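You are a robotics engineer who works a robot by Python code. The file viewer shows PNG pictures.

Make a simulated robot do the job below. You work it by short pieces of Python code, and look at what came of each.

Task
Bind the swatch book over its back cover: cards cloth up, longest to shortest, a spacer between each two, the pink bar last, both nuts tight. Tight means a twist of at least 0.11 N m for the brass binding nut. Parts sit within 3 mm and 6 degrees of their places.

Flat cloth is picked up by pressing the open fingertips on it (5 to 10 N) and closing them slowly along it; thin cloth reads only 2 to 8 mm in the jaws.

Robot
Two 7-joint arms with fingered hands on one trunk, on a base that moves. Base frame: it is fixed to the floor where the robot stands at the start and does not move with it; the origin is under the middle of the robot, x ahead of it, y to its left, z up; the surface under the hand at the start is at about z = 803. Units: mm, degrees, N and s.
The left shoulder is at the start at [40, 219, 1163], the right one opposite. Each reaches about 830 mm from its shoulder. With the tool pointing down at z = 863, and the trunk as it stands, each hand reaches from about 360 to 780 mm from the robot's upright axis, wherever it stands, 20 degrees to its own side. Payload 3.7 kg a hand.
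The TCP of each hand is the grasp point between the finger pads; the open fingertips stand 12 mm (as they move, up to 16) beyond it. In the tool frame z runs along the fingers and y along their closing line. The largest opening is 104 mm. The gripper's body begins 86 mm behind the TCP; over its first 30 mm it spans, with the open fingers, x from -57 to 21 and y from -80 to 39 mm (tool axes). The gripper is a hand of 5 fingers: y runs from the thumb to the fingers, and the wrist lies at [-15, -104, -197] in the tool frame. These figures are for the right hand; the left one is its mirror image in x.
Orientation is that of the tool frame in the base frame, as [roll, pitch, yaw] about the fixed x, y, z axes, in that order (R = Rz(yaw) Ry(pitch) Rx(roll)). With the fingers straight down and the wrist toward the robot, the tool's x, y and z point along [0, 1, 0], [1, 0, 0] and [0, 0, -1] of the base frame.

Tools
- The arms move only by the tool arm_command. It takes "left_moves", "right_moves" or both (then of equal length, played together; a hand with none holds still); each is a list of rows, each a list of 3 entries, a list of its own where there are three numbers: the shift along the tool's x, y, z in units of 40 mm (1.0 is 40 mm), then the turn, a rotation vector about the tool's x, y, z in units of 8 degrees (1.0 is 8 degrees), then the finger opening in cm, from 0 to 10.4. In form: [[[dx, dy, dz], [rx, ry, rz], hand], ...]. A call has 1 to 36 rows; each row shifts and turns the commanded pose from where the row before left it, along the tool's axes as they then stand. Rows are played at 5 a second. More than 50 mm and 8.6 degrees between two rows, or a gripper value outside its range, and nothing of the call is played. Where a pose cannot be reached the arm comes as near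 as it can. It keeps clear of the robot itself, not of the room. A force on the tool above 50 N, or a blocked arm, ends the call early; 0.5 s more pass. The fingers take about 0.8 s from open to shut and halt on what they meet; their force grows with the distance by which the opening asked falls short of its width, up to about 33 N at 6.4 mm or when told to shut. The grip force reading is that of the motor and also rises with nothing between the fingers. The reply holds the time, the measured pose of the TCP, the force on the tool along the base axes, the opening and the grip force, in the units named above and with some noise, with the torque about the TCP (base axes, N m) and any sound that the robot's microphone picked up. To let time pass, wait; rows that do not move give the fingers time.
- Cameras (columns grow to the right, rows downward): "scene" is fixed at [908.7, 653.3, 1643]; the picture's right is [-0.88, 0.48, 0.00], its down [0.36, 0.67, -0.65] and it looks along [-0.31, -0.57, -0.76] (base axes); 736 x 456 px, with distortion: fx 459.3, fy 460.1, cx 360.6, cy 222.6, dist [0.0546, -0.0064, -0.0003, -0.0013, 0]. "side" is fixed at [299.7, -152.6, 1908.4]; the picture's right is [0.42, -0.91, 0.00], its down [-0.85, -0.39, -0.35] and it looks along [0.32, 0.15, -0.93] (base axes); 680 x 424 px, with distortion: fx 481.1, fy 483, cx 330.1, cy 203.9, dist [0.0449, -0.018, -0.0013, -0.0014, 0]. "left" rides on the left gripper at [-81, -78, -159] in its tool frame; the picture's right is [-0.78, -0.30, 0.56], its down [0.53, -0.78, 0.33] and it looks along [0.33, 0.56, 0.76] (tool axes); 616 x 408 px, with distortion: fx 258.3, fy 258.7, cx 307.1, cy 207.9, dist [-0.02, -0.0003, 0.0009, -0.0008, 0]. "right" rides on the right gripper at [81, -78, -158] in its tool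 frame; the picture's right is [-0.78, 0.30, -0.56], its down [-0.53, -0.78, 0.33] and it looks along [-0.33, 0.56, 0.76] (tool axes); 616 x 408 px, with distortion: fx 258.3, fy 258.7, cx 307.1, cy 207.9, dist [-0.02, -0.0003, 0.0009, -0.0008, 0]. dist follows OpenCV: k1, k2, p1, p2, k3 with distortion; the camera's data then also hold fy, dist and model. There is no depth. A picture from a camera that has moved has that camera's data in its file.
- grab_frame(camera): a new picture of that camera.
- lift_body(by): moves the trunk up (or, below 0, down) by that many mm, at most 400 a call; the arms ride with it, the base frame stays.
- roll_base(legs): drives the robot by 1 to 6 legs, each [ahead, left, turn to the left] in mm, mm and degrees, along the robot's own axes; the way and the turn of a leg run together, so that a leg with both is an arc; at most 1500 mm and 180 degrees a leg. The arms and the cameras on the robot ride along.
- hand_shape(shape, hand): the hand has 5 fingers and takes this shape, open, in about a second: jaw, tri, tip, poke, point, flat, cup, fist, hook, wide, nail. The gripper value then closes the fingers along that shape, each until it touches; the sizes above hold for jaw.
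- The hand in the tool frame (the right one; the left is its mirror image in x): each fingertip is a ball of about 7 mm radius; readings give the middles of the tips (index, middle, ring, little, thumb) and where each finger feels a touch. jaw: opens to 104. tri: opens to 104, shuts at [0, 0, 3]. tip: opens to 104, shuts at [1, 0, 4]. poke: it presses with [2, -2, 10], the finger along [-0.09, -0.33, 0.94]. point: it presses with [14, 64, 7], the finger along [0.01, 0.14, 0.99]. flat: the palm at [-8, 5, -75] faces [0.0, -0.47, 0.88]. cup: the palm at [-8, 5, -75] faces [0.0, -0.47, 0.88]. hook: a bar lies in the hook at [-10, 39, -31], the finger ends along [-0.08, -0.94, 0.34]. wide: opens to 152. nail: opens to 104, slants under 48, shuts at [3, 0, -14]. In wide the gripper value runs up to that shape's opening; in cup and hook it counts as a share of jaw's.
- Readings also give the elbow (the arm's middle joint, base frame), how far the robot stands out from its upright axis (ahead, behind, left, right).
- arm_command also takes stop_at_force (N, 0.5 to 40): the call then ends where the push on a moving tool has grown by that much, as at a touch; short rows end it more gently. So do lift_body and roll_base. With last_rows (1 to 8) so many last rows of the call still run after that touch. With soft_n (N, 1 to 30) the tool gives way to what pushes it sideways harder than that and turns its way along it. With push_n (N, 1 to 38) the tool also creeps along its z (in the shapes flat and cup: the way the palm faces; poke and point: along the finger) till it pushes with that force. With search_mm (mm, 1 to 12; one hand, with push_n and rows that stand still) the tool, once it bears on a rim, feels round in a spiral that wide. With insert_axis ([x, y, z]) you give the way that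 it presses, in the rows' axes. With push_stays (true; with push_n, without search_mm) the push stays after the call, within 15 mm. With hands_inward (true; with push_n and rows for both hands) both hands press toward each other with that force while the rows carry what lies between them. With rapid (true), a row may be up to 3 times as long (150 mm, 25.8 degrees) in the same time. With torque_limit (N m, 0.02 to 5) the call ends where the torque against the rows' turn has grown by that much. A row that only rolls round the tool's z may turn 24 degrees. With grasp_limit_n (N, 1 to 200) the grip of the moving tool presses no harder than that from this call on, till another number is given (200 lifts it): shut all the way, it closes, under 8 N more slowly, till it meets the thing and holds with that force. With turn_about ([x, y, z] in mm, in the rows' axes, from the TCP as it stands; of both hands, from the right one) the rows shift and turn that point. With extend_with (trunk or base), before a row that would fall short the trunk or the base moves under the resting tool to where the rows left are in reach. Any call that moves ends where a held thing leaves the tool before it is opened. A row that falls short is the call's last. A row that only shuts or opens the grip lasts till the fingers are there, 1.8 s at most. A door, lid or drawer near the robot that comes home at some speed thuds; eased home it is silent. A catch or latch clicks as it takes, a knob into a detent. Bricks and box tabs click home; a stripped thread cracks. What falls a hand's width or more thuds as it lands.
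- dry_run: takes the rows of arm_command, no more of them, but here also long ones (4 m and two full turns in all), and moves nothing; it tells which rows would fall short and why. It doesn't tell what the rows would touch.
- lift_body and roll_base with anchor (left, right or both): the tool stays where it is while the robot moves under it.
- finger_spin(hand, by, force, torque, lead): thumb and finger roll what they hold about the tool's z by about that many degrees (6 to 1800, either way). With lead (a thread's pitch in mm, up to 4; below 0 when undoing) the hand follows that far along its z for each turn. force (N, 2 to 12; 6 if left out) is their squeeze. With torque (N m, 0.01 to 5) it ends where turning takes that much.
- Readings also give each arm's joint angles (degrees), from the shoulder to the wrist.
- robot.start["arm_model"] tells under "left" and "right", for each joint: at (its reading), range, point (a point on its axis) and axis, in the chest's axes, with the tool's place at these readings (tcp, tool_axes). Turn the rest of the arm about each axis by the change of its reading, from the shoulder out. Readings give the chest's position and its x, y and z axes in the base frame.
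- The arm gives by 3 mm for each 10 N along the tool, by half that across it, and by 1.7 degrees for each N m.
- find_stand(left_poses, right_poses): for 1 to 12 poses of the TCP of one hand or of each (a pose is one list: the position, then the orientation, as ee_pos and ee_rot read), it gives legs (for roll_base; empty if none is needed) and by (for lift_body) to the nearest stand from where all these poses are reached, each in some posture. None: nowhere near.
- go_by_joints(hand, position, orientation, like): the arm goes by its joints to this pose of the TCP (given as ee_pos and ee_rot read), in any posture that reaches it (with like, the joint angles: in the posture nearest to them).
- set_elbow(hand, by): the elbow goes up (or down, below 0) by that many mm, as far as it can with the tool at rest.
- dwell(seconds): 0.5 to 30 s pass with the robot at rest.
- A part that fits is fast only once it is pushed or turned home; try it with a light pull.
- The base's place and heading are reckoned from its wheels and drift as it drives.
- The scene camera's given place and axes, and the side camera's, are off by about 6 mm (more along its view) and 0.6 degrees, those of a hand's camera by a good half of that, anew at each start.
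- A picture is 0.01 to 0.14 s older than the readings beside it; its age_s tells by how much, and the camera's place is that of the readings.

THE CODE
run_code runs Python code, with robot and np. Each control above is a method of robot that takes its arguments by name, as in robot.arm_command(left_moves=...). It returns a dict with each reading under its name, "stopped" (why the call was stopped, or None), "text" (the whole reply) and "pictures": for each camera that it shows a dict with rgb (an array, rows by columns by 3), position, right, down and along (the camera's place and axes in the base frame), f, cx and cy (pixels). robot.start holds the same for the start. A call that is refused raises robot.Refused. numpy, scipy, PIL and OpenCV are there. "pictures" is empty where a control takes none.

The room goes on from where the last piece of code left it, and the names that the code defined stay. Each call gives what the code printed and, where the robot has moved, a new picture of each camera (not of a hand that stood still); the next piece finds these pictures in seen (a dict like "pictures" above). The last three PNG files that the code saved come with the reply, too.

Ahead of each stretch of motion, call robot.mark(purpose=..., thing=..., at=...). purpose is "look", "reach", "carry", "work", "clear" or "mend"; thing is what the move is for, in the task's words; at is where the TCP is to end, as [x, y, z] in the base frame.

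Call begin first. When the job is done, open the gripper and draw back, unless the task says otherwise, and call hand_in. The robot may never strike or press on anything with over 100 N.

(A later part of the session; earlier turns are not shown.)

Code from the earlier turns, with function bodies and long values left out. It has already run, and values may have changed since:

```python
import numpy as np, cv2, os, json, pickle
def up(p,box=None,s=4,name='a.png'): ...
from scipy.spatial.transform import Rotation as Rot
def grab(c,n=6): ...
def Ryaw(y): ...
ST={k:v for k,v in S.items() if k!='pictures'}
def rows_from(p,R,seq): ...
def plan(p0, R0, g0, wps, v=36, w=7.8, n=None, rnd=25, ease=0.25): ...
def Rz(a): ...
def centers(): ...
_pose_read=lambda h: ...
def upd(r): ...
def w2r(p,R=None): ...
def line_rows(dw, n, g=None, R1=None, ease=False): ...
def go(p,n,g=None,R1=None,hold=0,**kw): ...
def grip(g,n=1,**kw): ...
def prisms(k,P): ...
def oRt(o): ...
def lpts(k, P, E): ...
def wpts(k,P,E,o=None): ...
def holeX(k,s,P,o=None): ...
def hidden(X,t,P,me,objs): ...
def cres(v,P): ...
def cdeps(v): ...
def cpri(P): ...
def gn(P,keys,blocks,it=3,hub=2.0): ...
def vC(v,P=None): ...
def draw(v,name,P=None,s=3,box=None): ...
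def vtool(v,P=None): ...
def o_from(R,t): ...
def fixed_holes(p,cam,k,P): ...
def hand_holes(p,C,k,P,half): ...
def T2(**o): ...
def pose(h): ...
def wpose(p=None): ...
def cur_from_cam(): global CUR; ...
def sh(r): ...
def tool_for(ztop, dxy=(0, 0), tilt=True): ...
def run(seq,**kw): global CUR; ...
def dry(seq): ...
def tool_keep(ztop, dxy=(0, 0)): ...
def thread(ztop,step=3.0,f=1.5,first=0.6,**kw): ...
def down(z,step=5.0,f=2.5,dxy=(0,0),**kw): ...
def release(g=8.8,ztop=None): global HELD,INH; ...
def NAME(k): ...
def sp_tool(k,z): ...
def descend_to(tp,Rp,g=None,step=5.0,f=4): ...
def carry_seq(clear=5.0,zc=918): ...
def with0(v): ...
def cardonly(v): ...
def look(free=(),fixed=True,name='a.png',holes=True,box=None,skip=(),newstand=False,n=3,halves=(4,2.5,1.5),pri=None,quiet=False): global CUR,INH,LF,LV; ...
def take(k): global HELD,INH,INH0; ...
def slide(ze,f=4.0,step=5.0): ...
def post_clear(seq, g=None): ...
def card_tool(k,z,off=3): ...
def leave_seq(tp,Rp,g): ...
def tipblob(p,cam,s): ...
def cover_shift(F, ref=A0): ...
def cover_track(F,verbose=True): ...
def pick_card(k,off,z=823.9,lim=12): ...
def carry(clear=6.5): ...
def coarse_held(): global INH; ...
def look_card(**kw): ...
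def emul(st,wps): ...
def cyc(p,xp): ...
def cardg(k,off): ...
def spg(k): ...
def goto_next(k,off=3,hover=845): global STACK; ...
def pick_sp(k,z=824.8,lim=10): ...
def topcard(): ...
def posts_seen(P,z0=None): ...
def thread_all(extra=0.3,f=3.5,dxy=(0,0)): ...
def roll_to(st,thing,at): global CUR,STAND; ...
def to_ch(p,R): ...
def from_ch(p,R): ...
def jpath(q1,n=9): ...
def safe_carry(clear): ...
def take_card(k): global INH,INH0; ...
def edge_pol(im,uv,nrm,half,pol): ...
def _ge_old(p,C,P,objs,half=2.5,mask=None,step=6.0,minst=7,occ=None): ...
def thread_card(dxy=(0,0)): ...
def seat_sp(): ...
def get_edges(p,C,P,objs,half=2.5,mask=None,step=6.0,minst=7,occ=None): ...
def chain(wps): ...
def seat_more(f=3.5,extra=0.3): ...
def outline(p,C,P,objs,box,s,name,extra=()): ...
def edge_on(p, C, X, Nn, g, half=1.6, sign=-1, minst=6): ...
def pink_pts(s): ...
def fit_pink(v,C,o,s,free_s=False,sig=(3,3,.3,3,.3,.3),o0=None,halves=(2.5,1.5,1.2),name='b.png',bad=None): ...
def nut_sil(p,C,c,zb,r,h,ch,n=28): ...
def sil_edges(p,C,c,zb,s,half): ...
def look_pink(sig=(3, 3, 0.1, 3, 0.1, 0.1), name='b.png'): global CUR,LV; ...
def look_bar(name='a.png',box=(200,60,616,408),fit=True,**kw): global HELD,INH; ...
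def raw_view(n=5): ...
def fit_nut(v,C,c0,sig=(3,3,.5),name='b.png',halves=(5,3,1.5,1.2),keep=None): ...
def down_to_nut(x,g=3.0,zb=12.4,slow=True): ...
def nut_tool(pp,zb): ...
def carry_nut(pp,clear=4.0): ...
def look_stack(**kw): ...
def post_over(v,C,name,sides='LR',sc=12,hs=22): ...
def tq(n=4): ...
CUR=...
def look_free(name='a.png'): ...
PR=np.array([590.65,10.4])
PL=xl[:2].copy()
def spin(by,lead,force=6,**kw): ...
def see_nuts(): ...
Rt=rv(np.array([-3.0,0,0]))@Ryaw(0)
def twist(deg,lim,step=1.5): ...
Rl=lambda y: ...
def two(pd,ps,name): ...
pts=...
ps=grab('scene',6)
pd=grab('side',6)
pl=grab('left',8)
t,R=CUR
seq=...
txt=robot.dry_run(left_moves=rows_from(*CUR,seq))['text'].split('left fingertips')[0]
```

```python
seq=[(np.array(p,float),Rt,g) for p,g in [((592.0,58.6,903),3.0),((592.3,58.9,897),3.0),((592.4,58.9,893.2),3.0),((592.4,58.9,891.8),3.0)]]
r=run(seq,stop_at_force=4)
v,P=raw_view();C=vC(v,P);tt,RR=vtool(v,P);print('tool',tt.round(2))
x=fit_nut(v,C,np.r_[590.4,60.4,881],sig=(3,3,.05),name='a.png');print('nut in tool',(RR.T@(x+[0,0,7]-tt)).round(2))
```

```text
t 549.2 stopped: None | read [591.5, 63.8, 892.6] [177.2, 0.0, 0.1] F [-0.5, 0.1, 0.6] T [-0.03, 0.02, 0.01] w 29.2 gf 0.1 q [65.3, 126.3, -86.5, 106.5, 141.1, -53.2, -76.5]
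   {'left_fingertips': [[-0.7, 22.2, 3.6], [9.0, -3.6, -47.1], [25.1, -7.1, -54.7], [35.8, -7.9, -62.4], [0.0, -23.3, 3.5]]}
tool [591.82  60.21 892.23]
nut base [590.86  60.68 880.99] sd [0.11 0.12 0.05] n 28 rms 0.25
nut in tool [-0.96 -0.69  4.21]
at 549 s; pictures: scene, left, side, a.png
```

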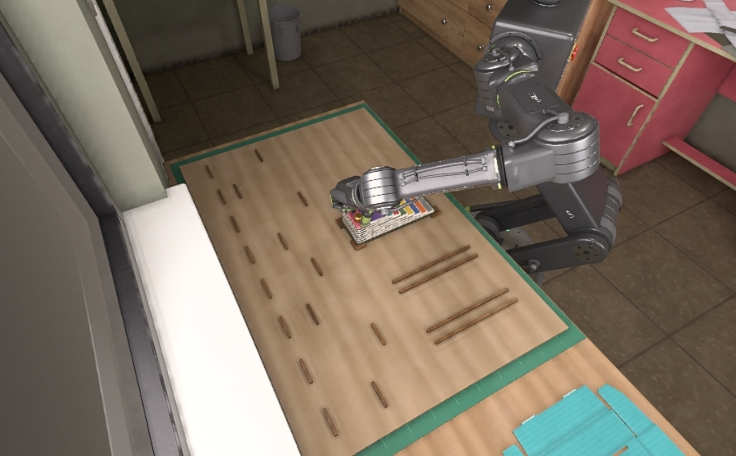

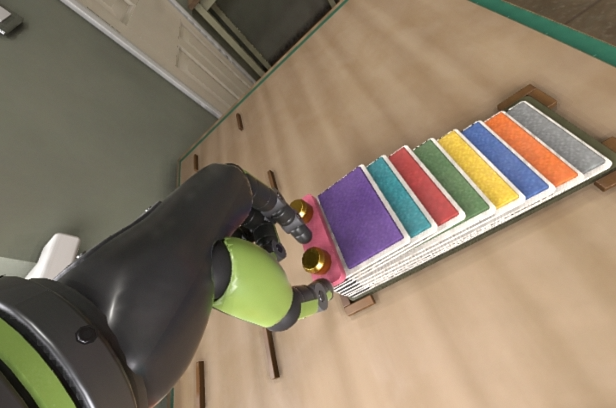

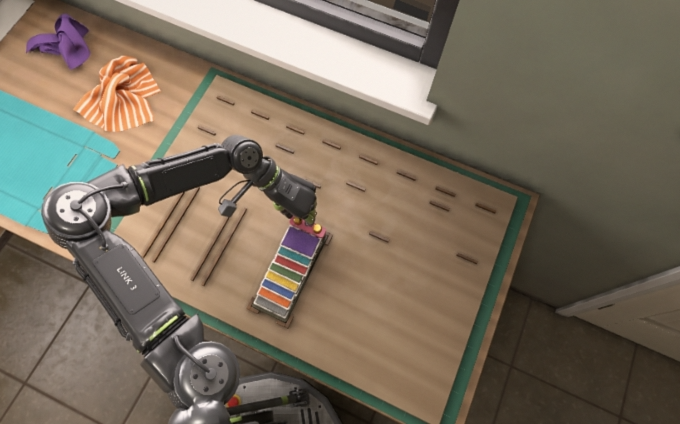

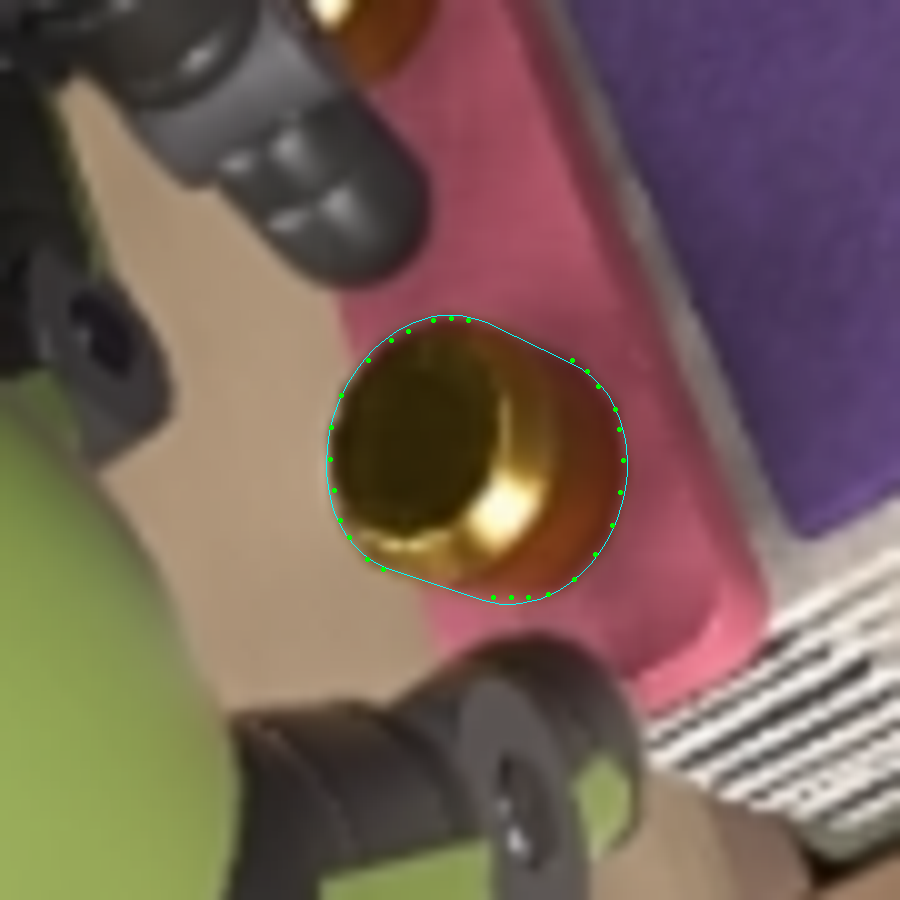

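```python
robot.mark(purpose='work',thing='left brass binding nut',at=[591.8,60.2,892])
t,R=CUR
r=run([(t,R,2.0),(t,R,0.0)],grasp_limit_n=15)
T0=tq(3);print(ST['left_fingertips'][0],ST['left_fingertips'][4])
v,P=raw_view();C=vC(v,P);tt,RR=vtool(v,P);print('tool',tt.round(2))
up(v['full'],(260,210,370,320),8,'a.png')
```

```text
t 550.7 stopped: None | read [591.3, 63.8, 892.1] [177.2, 0.0, 0.1] F [1.1, 0.6, 0.2] T [-0.04, 0.01, 0.02] w 19.0 gf 15.3 q [65.3, 126.3, -86.6, 106.5, 141.1, -53.1, -76.5]
   {'left_mean force': [0.34, 0.29, 0.08], 'left_fingertips': [[-0.8, 14.0, 3.3], [9.1, -3.2, -52.8], [25.1, -6.8, -61.5], [35.3, -7.8, -66.9], [0.4, -15.3, 1.4]], 'left_touch': [[-1.1, 10.6, 3.0], None, None, None, [-0.8, -10.0, 2.2]]}
Tz [ 0.    0.01 -0.02] T [ 0.003  0.017 -0.003] F [1.01 0.69 0.07] clock 552.3 w 19.0 gf 15.0 [[-0.7, 10.4, 3.0], None, None, None, [-0.3, -10.1, 1.9]]
[-0.8, 14.0, 3.3] [0.5, -13.4, 2.2]
tool [592.1   60.47 891.99]
at 552 s; pictures: scene, left, side, a.png
```

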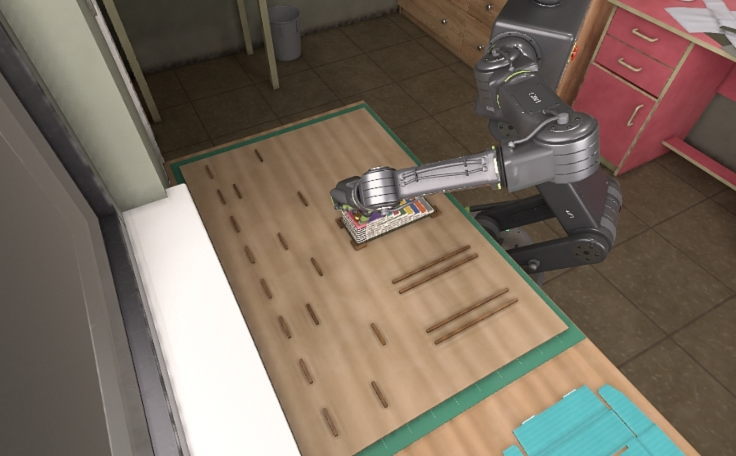

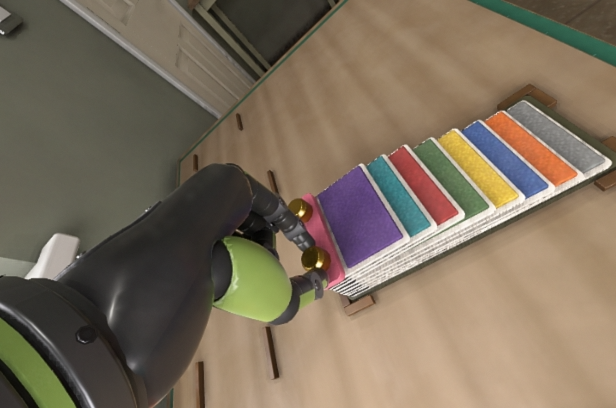

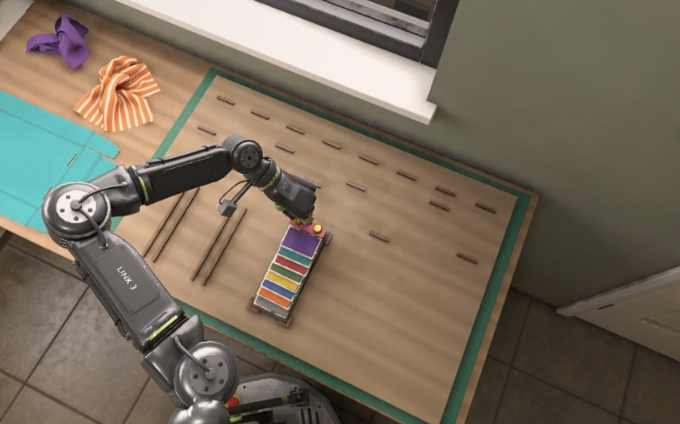

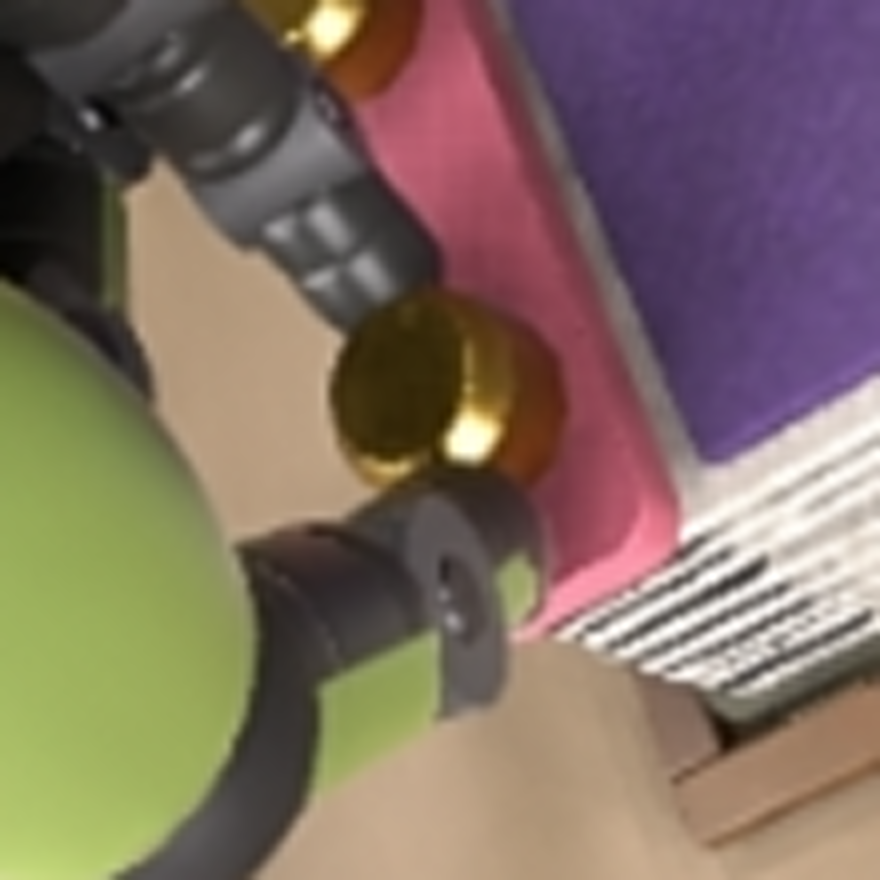

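```python
AXIS=np.array([591.5,59.2])
r=twist(18,0.2,step=2)
T=tq(2);print(ST['left_fingertips'][0],ST['left_fingertips'][4])
pl=grab('left',4);up(pl,(260,210,370,320),8,'a.png')
```

```text
t 554.9 stopped: None | read [590.9, 63.1, 892.1] [176.8, 0.2, -17.7] F [0.3, 0.7, -0.8] T [-0.01, -0.03, 0.06] w 19.0 gf 6.8 q [67.7, 120.1, -85.5, 99.0, 141.1, -67.8, -89.2]
   {'left_fingertips': [[0.4, 14.1, 3.2], [9.0, -2.3, -58.4], [25.1, -4.8, -65.5], [37.0, -4.5, -71.4], [0.1, -15.1, 2.1]], 'left_touch': [[0.0, 10.5, 1.4], None, None, None, [-0.7, -8.9, 1.1]]}
Tz [0.03 0.02] T [ 0.01  -0.015  0.025] F [0.4  0.51 0.12] clock 556.0 w 19.0 gf 6.6 [[0.4, 11.0, 0.7], None, None, None, [-1.3, -9.2, 0.4]]
[0.4, 14.1, 3.2] [0.1, -15.1, 2.1]
at 556 s; pictures: scene, left, side, a.png
```

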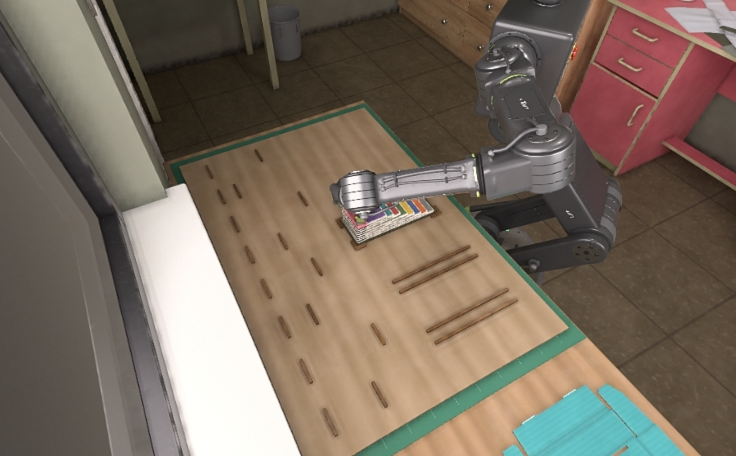

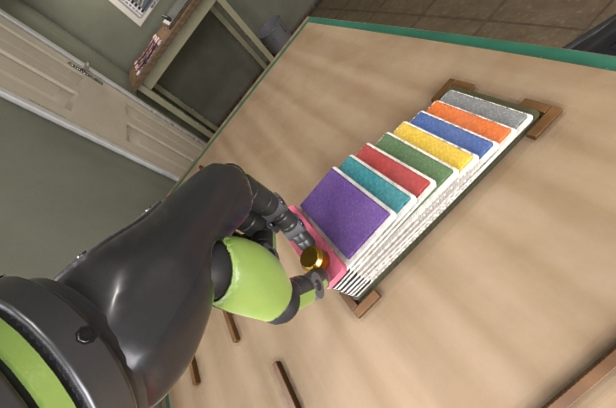

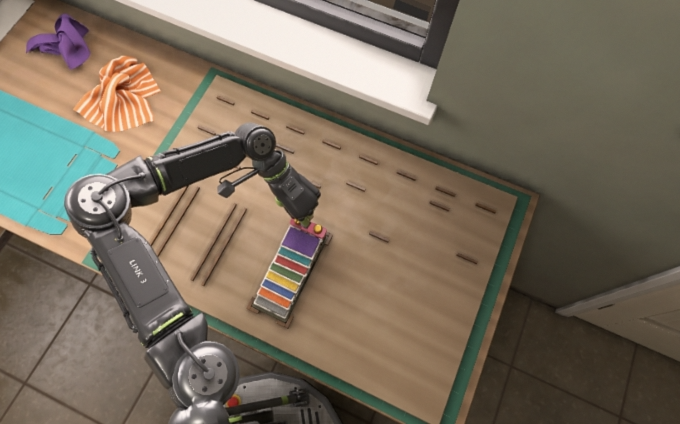

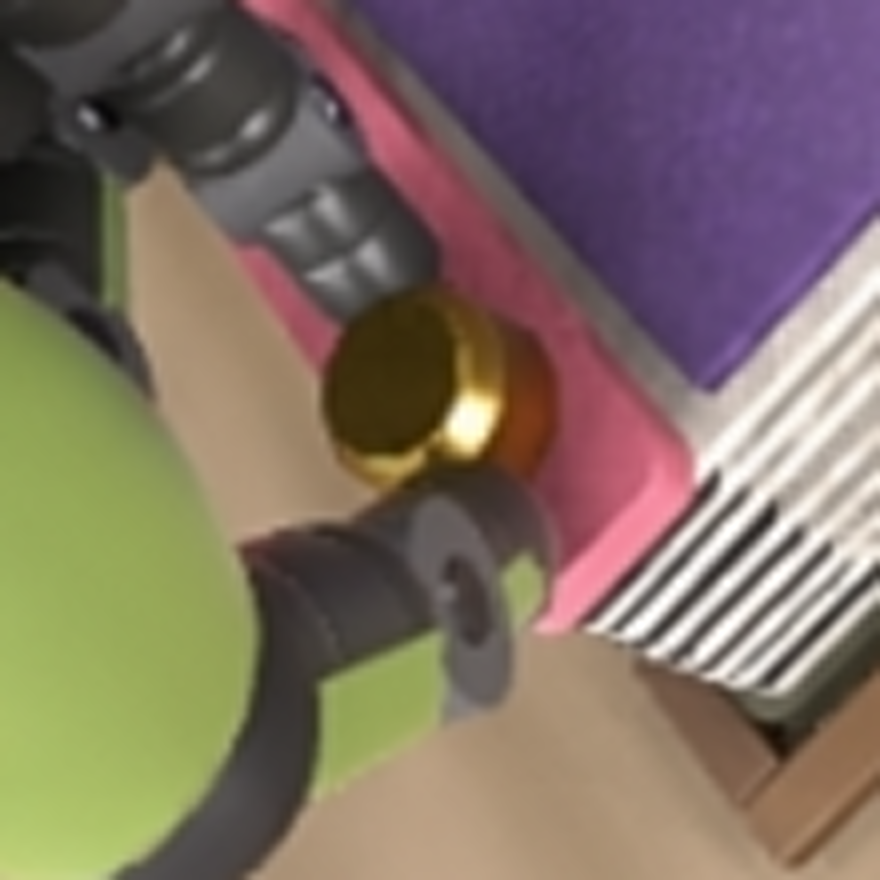

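```python
t,R=CUR
r=run([(t,R,0.0)]*3,grasp_limit_n=16)
T=tq(2);print(ST['left_fingertips'])
pl=grab('left',4);up(pl,(260,210,370,320),8,'a.png')
```

```text
t 556.7 stopped: None | read [590.9, 63.1, 892.1] [176.8, 0.2, -17.7] F [-0.7, 0.8, -0.1] T [0.01, 0.02, 0.03] w 19.0 gf 7.8 q [67.6, 120.1, -85.5, 99.0, 141.1, -67.8, -89.2]
   {'left_mean force': [0.23, 0.58, 0.04], 'left_fingertips': [[0.4, 14.1, 3.2], [9.0, -2.3, -58.4], [25.1, -4.8, -65.5], [37.0, -4.5, -71.4], [0.1, -15.1, 2.1]], 'left_touch': [[0.2, 10.6, 1.2], None, None, None, [-1.7, -9.4, 1.2]]}
Tz [0.04 0.06] T [ 0.025 -0.02   0.05 ] F [ 0.08  0.79 -0.04] clock 557.8 w 19.1 gf 6.7 [[0.0, 10.5, 0.7], None, None, None, [-0.7, -8.7, 0.9]]
[[0.4, 14.1, 3.2], [9.0, -2.3, -58.4], [25.1, -4.8, -65.5], [37.0, -4.5, -71.4], [0.1, -15.1, 2.1]]
at 558 s; pictures: scene, side, a.png
```

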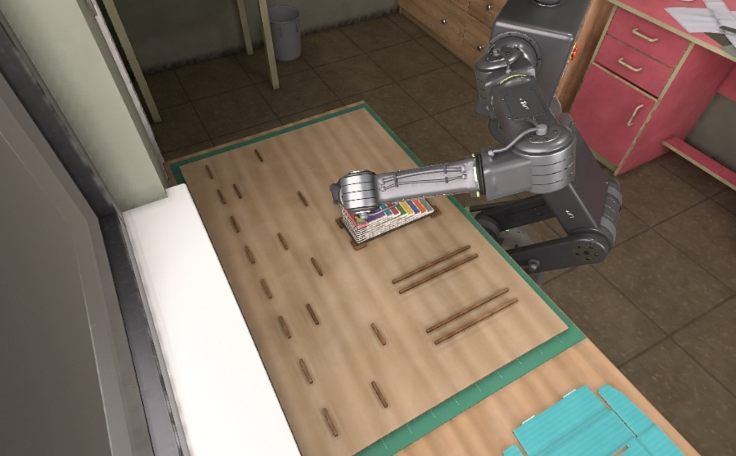

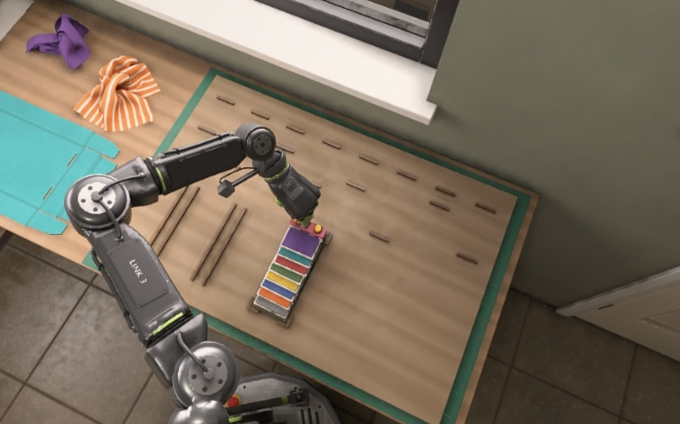

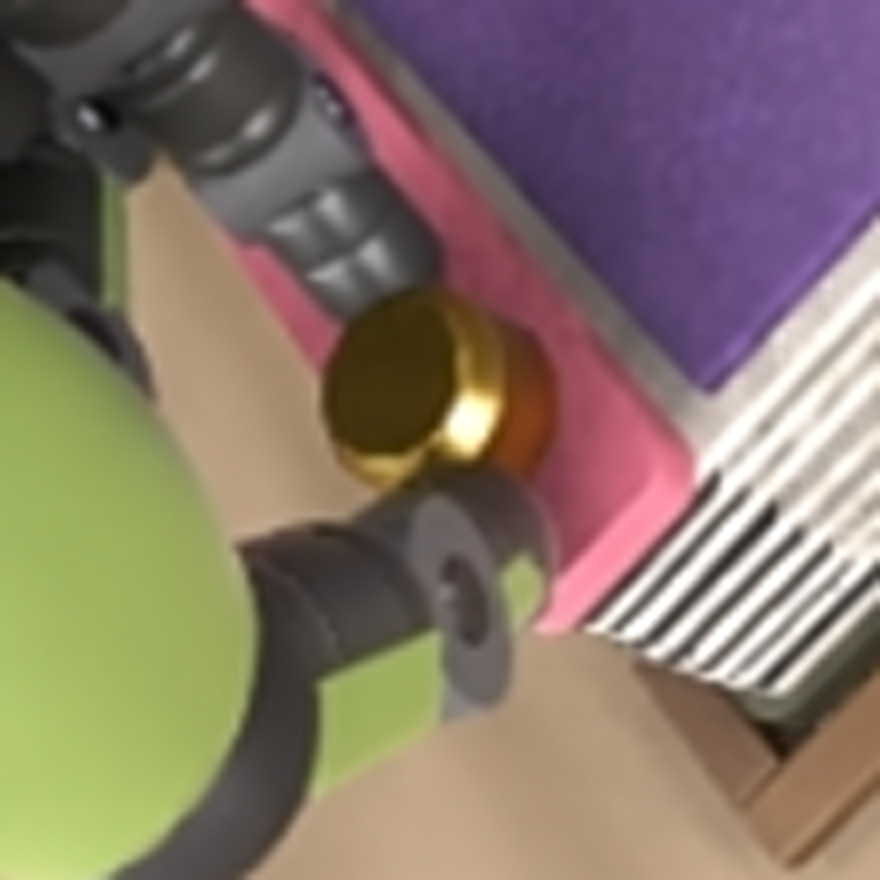

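```python
r=twist(14,0.12,step=2)
T=tq(2);print(ST['left_fingertips'][0],ST['left_fingertips'][4])
pl=grab('left',4);up(pl,(260,210,370,320),8,'a.png')
```

```text
t 559.9 stopped: None | read [591.2, 63.3, 891.8] [176.9, -0.1, -31.7] F [-0.1, 0.6, 0.4] T [0.02, 0.0, 0.09] w 16.9 gf 16.3 q [68.0, 115.4, -83.9, 94.3, 139.6, -77.7, -98.2]
   {'left_fingertips': [[0.4, 14.1, 3.2], [9.0, -2.3, -58.4], [25.1, -4.8, -65.5], [37.0, -4.5, -71.4], [-1.1, -12.8, 1.6]], 'left_touch': [[-0.7, 11.1, 1.8], None, None, None, [-1.4, -7.9, 2.3]]}
Tz [0.09 0.11] T [-0.02  0.    0.1 ] F [ 0.84  0.48 -0.18] clock 561.0 w 16.8 gf 16.3 [[-1.6, 11.0, 3.0], None, None, None, [-1.5, -9.2, 2.2]]
[-1.1, 15.0, 4.8] [-0.6, -12.5, 2.6]
at 561 s; pictures: scene, left, side, a.png
```

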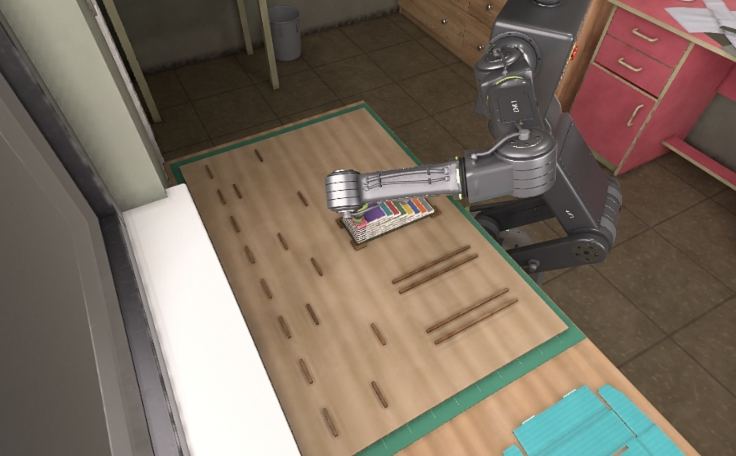

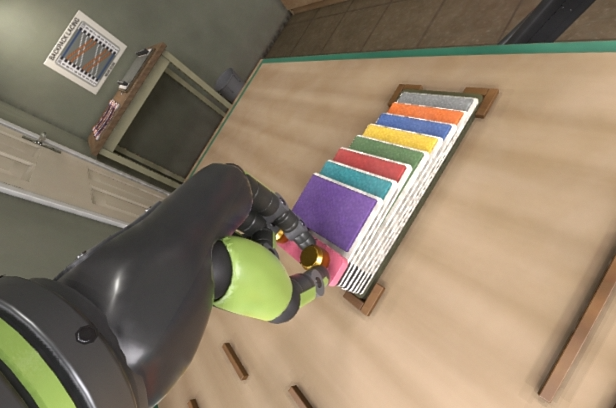

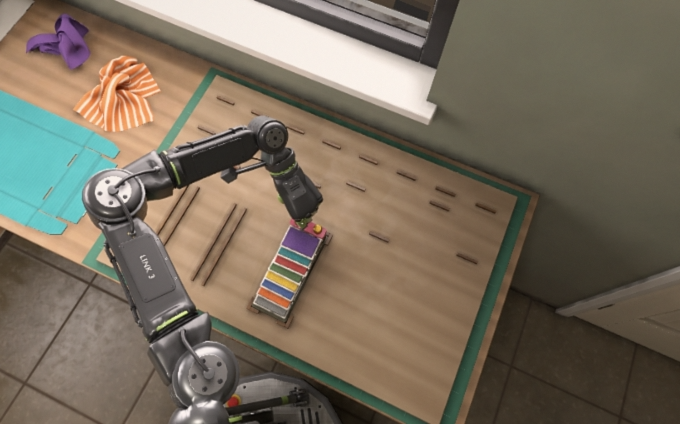

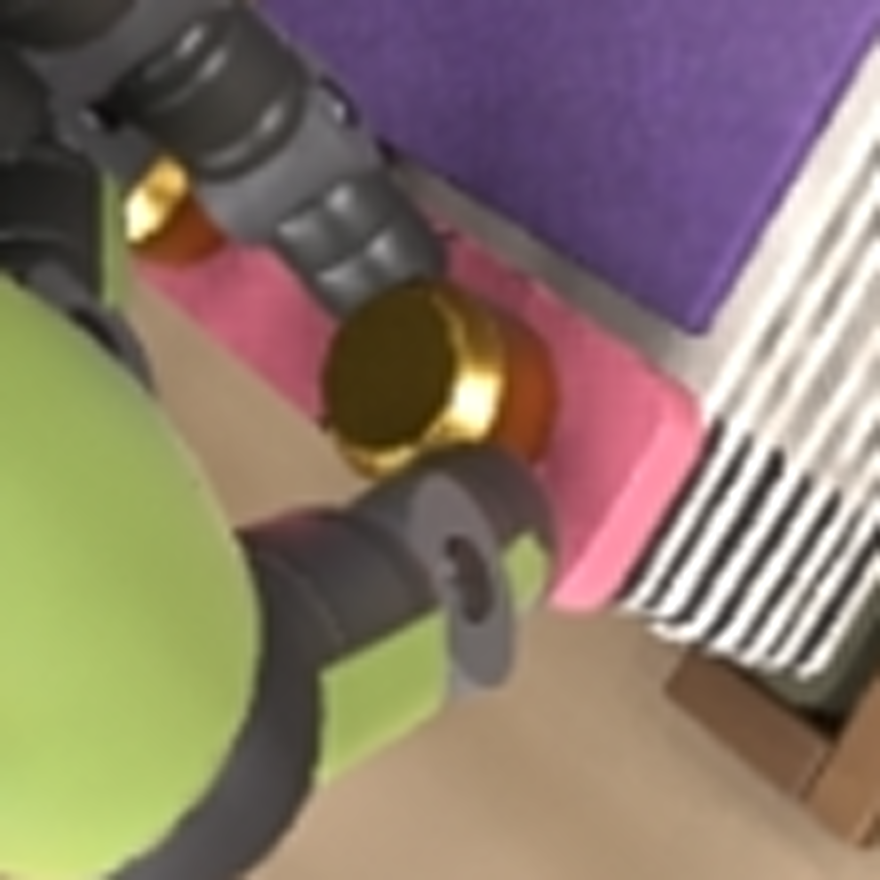

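```python
r=twist(8,0.2,step=2)
T=tq(3);print(ST['left_fingertips'][0],ST['left_fingertips'][4])
pl=grab('left',4);up(pl,(260,210,370,320),8,'a.png')
```

```text
t 562.3 stopped: None | read [591.1, 61.2, 893.6] [176.7, -0.4, -39.9] F [-0.9, -2.0, -0.2] T [-0.05, 0.05, 0.04] w 10.1 gf 0.1 q [68.0, 112.5, -82.6, 92.0, 138.4, -83.4, -103.3]
   {'left_fingertips': [[-2.4, 2.9, 0.7], [9.0, -2.3, -58.4], [25.1, -4.8, -65.5], [37.0, -4.5, -71.4], [4.4, -1.4, -2.6]]}
Tz [ 0.02 -0.02  0.02] T [ 0.017 -0.023  0.007] F [ 0.35 -3.42  2.21] clock 563.9 w 0.2 gf 15.9 None
[-2.1, 3.5, 3.0] [4.1, 1.6, 0.1]
at 564 s; pictures: scene, left, side, a.png
```

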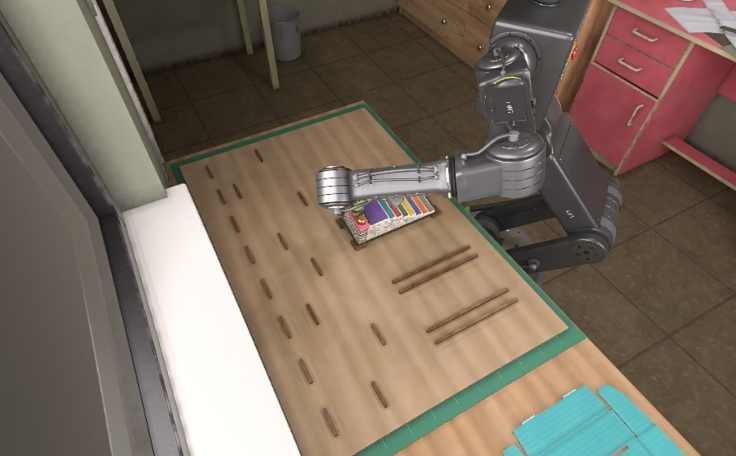

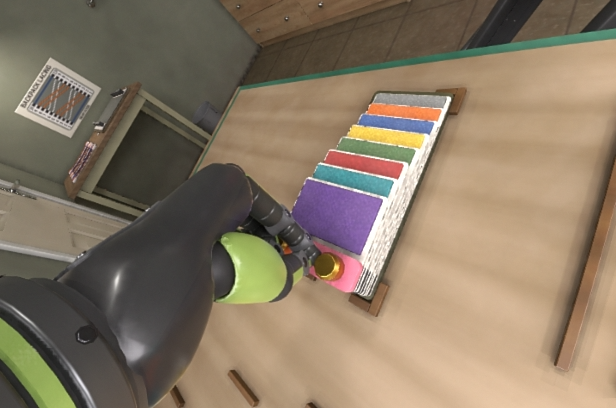

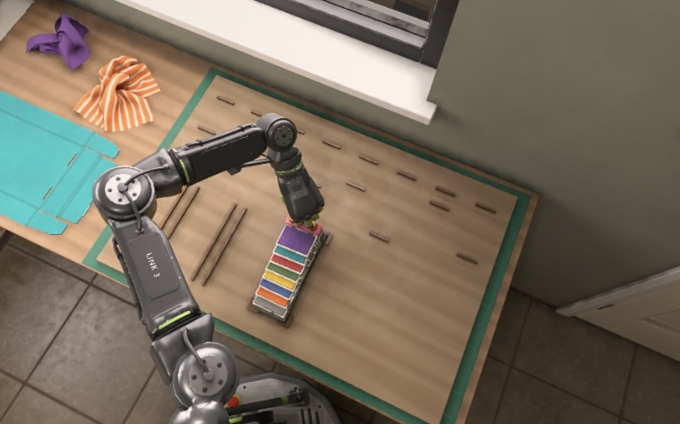

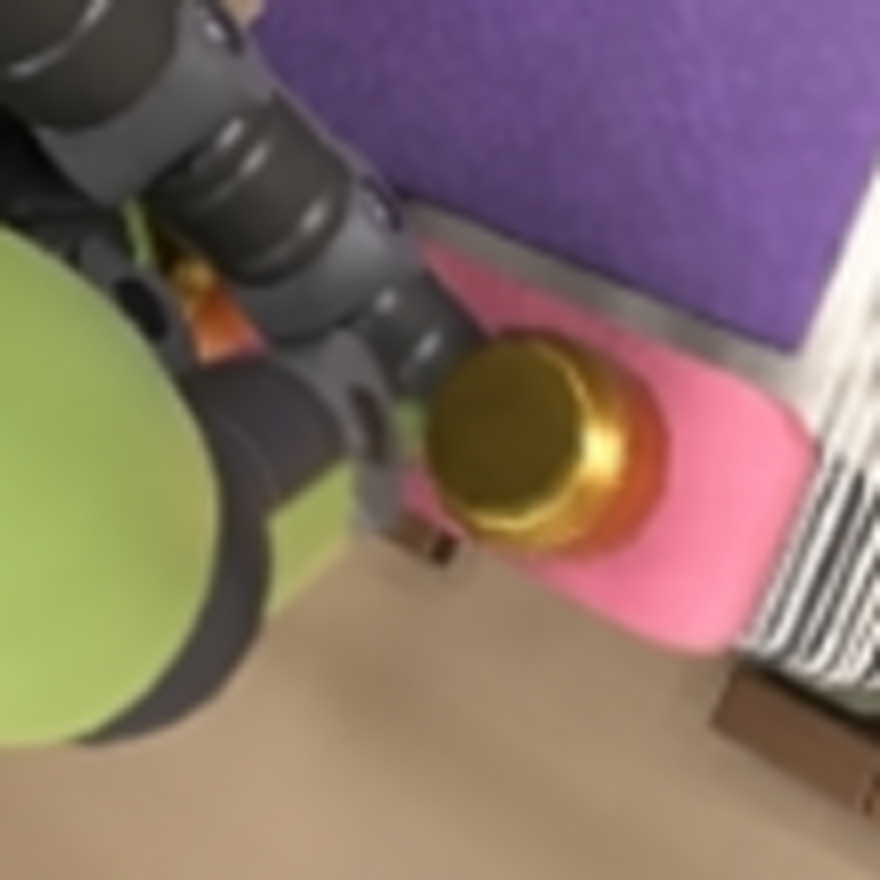

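```python
ps=grab('scene',6);pd=grab('side',6);pl=grab('left',6)
up(ps,(310,150,470,270),8,'a.png');up(pd,(225,195,355,345),8,'b.png');up(pl,(270,70,490,330),5,'c.png')
v,P=raw_view();C=vC(v,P);tt,RR=vtool(v,P);print('tool',tt.round(2),CUR[0])
x=fit_nut(v,C,np.r_[586,68,882],sig=(5,5,1),name=None,halves=(8,5,3,1.5,1.2));print('nut in tool',(RR.T@(x+[0,0,7]-tt)).round(2))
```

```text
tool [591.49  58.26 893.71] [591.99660372  58.39167782 891.8       ]
nut base [590.85  70.42 880.24] sd [0.09 0.56 0.91] n 24 rms 0.21
nut in tool [-8.38 -9.19  5.96]
at 564 s; pictures: a.png, b.png, c.png
```

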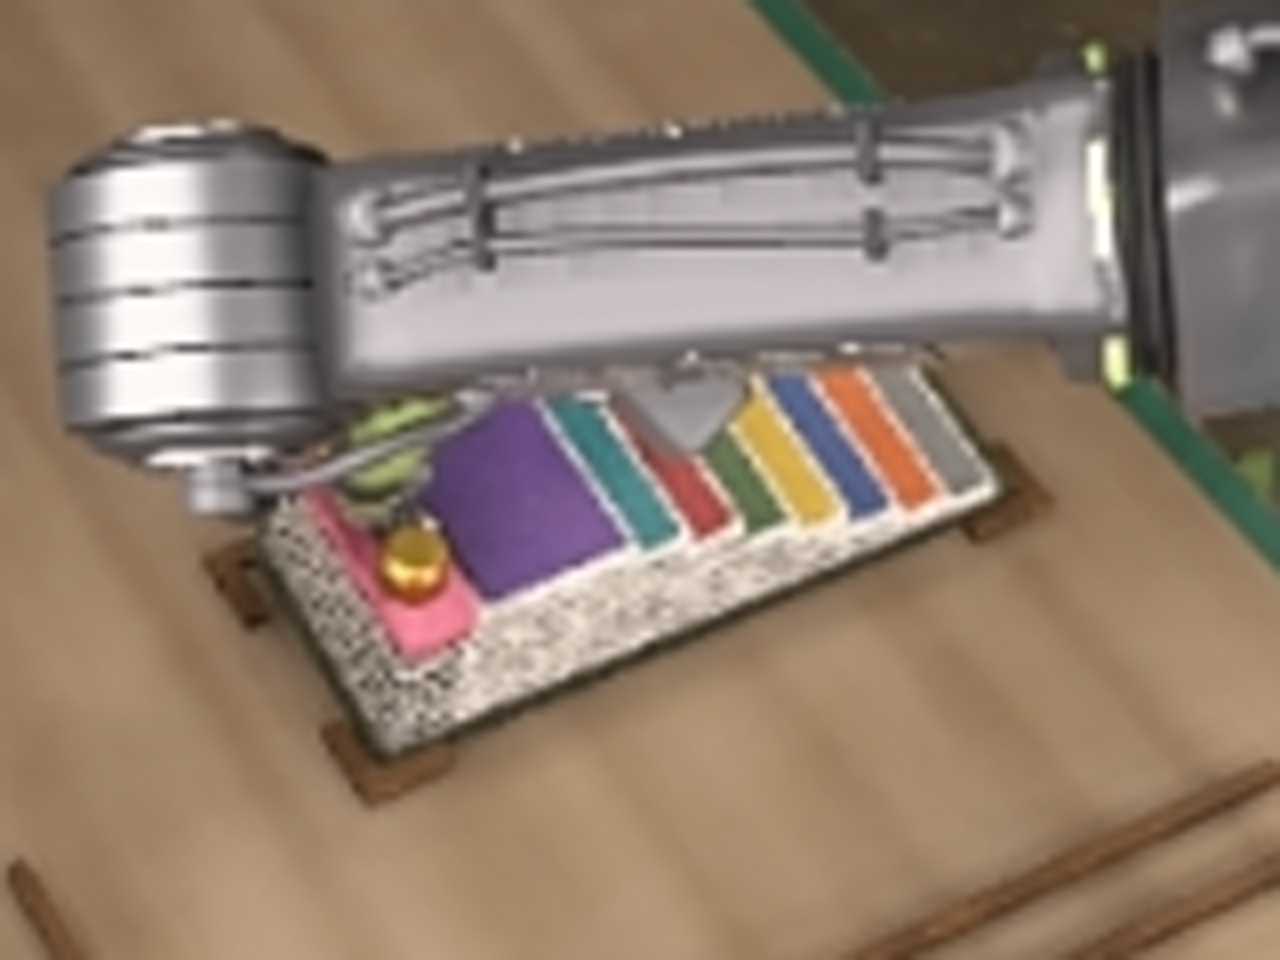

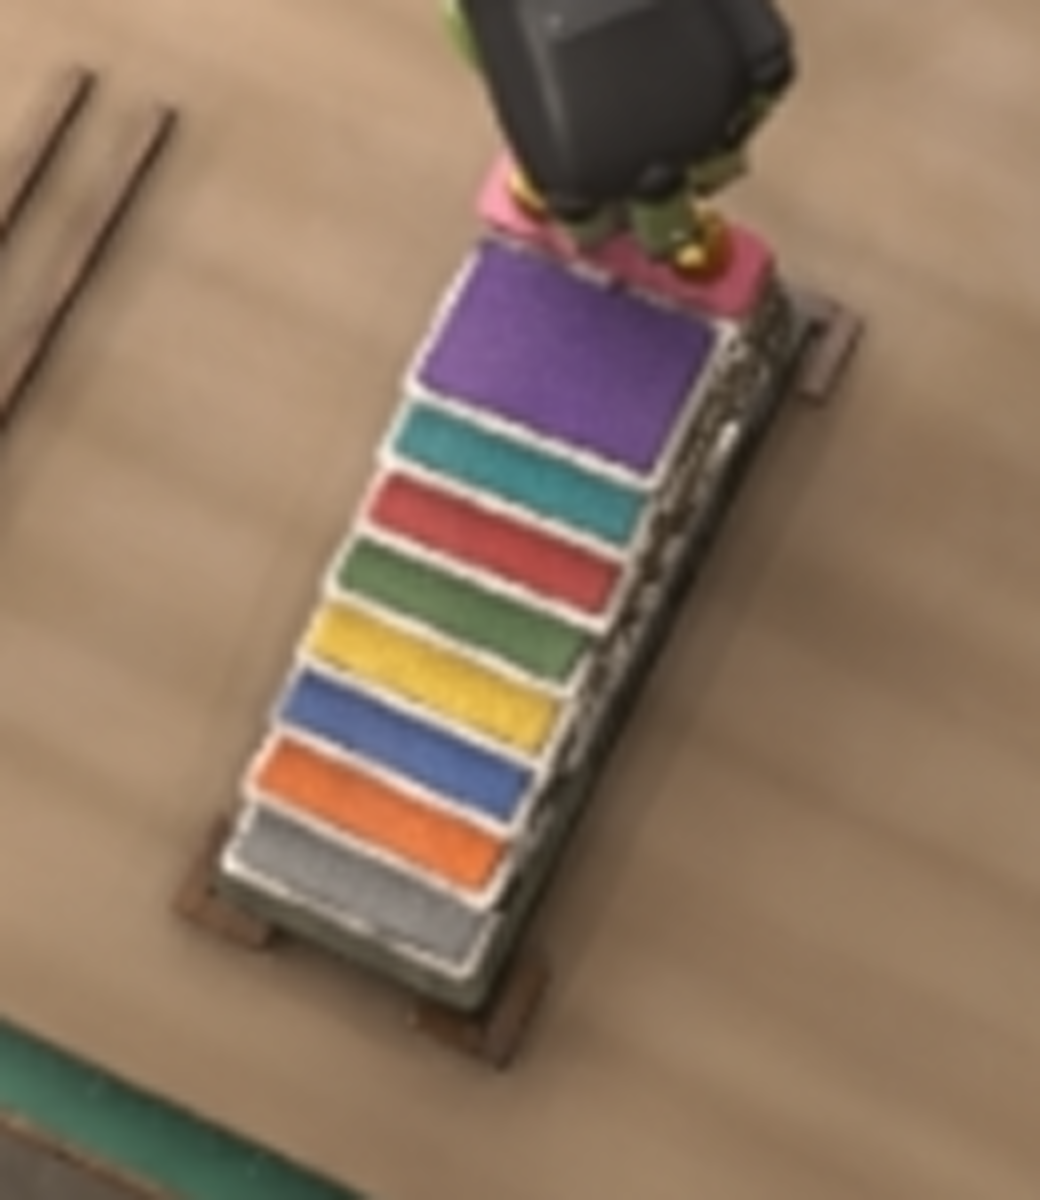

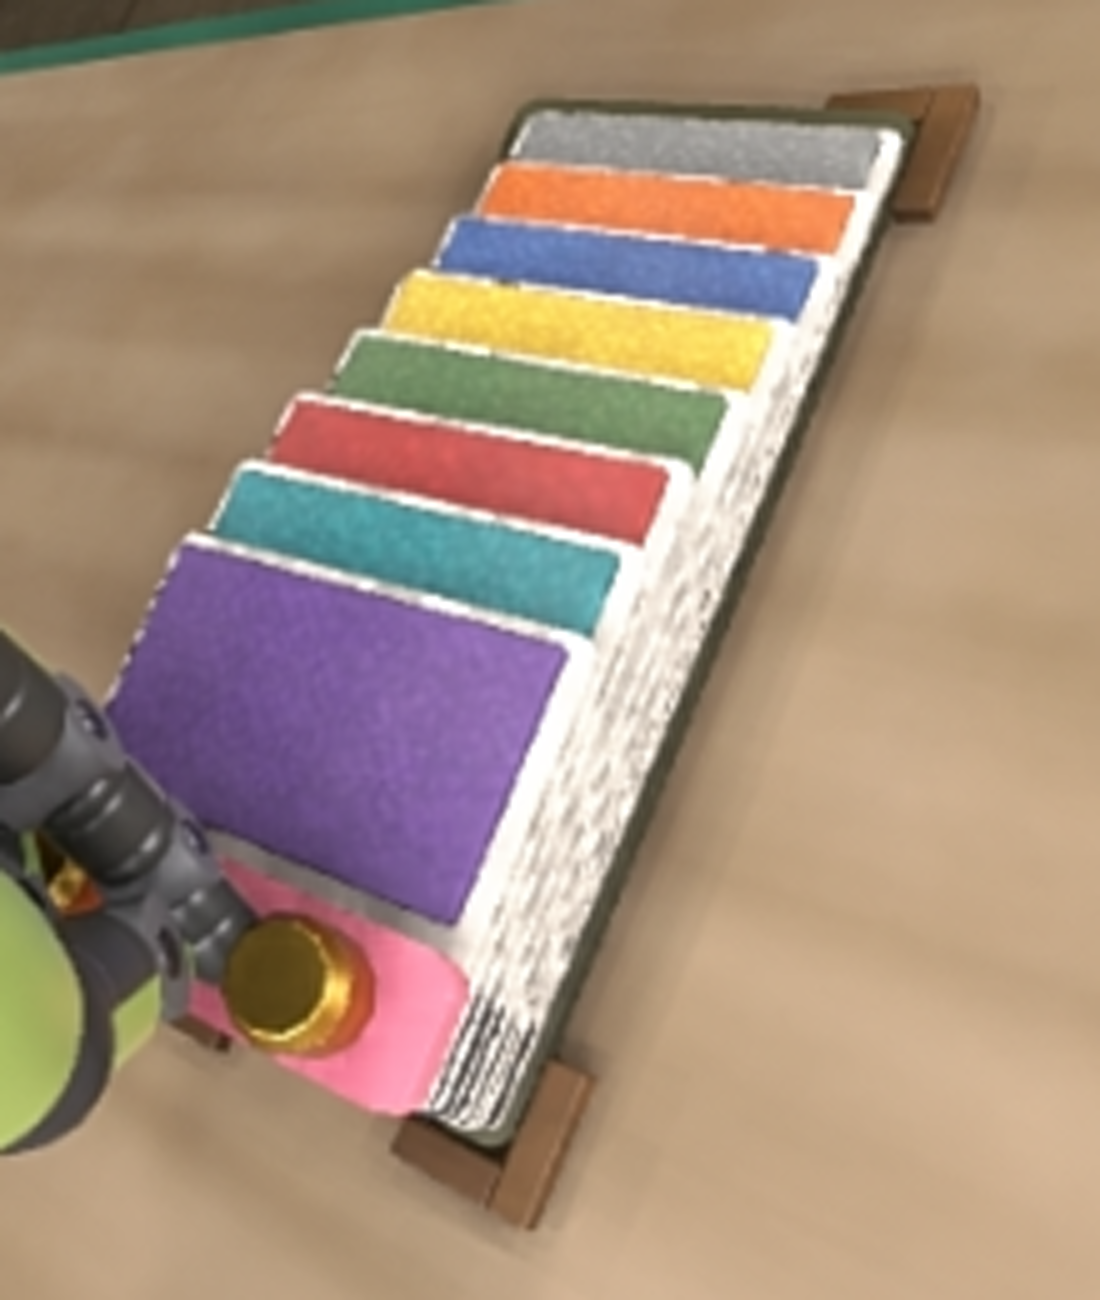

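```python
t,R=CUR
robot.mark(purpose='mend',thing='swatch book (let it settle flat)',at=[592,50,922])
seq=[(t+np.array(d),R,0.0) for d in [(0,-1.2,.6),(0,-3,1.2),(0,-5,1.6),(0,-7,2),(0,-9,2.2),(0,-11,2.5),(0,-12.5,3.5),(0,-13.5,7)]]
seq+=plan(seq[-1][0],R,0.0,[((592,45,912),R,0.0),((590,56,926),Rz(10)@Rt,0.0)],v=20,rnd=8)
txt=robot.dry_run(left_moves=rows_from(*CUR,seq))['text'].split('left fingertips')[0];print(len(seq),txt)
if 'every row' in txt:
    r=run(seq)
    ps=grab('scene',6);pd=grab('side',6);pl=grab('left',6)
    up(ps,(310,150,470,270),8,'a.png');two(pd,ps,'b.png');up(pl,None,2,'c.png')
```

```text
17 every row is in reach

t 565.1 stopped: stopped in row 1 (left hand): the held thing left the tool; the commanded pose is now the measured one | read [590.5, 60.0, 894.2] [176.7, -0.3, -40.5] F [-0.9, -2.8, -0.8] T [0.0, -0.01, 0.0] w 0.2 gf 16.3 q [68.0, 112.4, -82.4, 92.1, 138.3, -83.5, -103.2]
   {'left_fingertips': [[-3.4, 0.4, 2.4], [9.3, -1.3, -58.3], [25.9, -5.9, -64.9], [36.1, -5.5, -69.9], [5.3, 5.0, -0.8]], 'stopped in row 1 (left hand)': 'the held thing left the tool; the commanded pose is now the measured one'}
at 565 s; pictures: scene, side, a.png, b.png, c.png
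```

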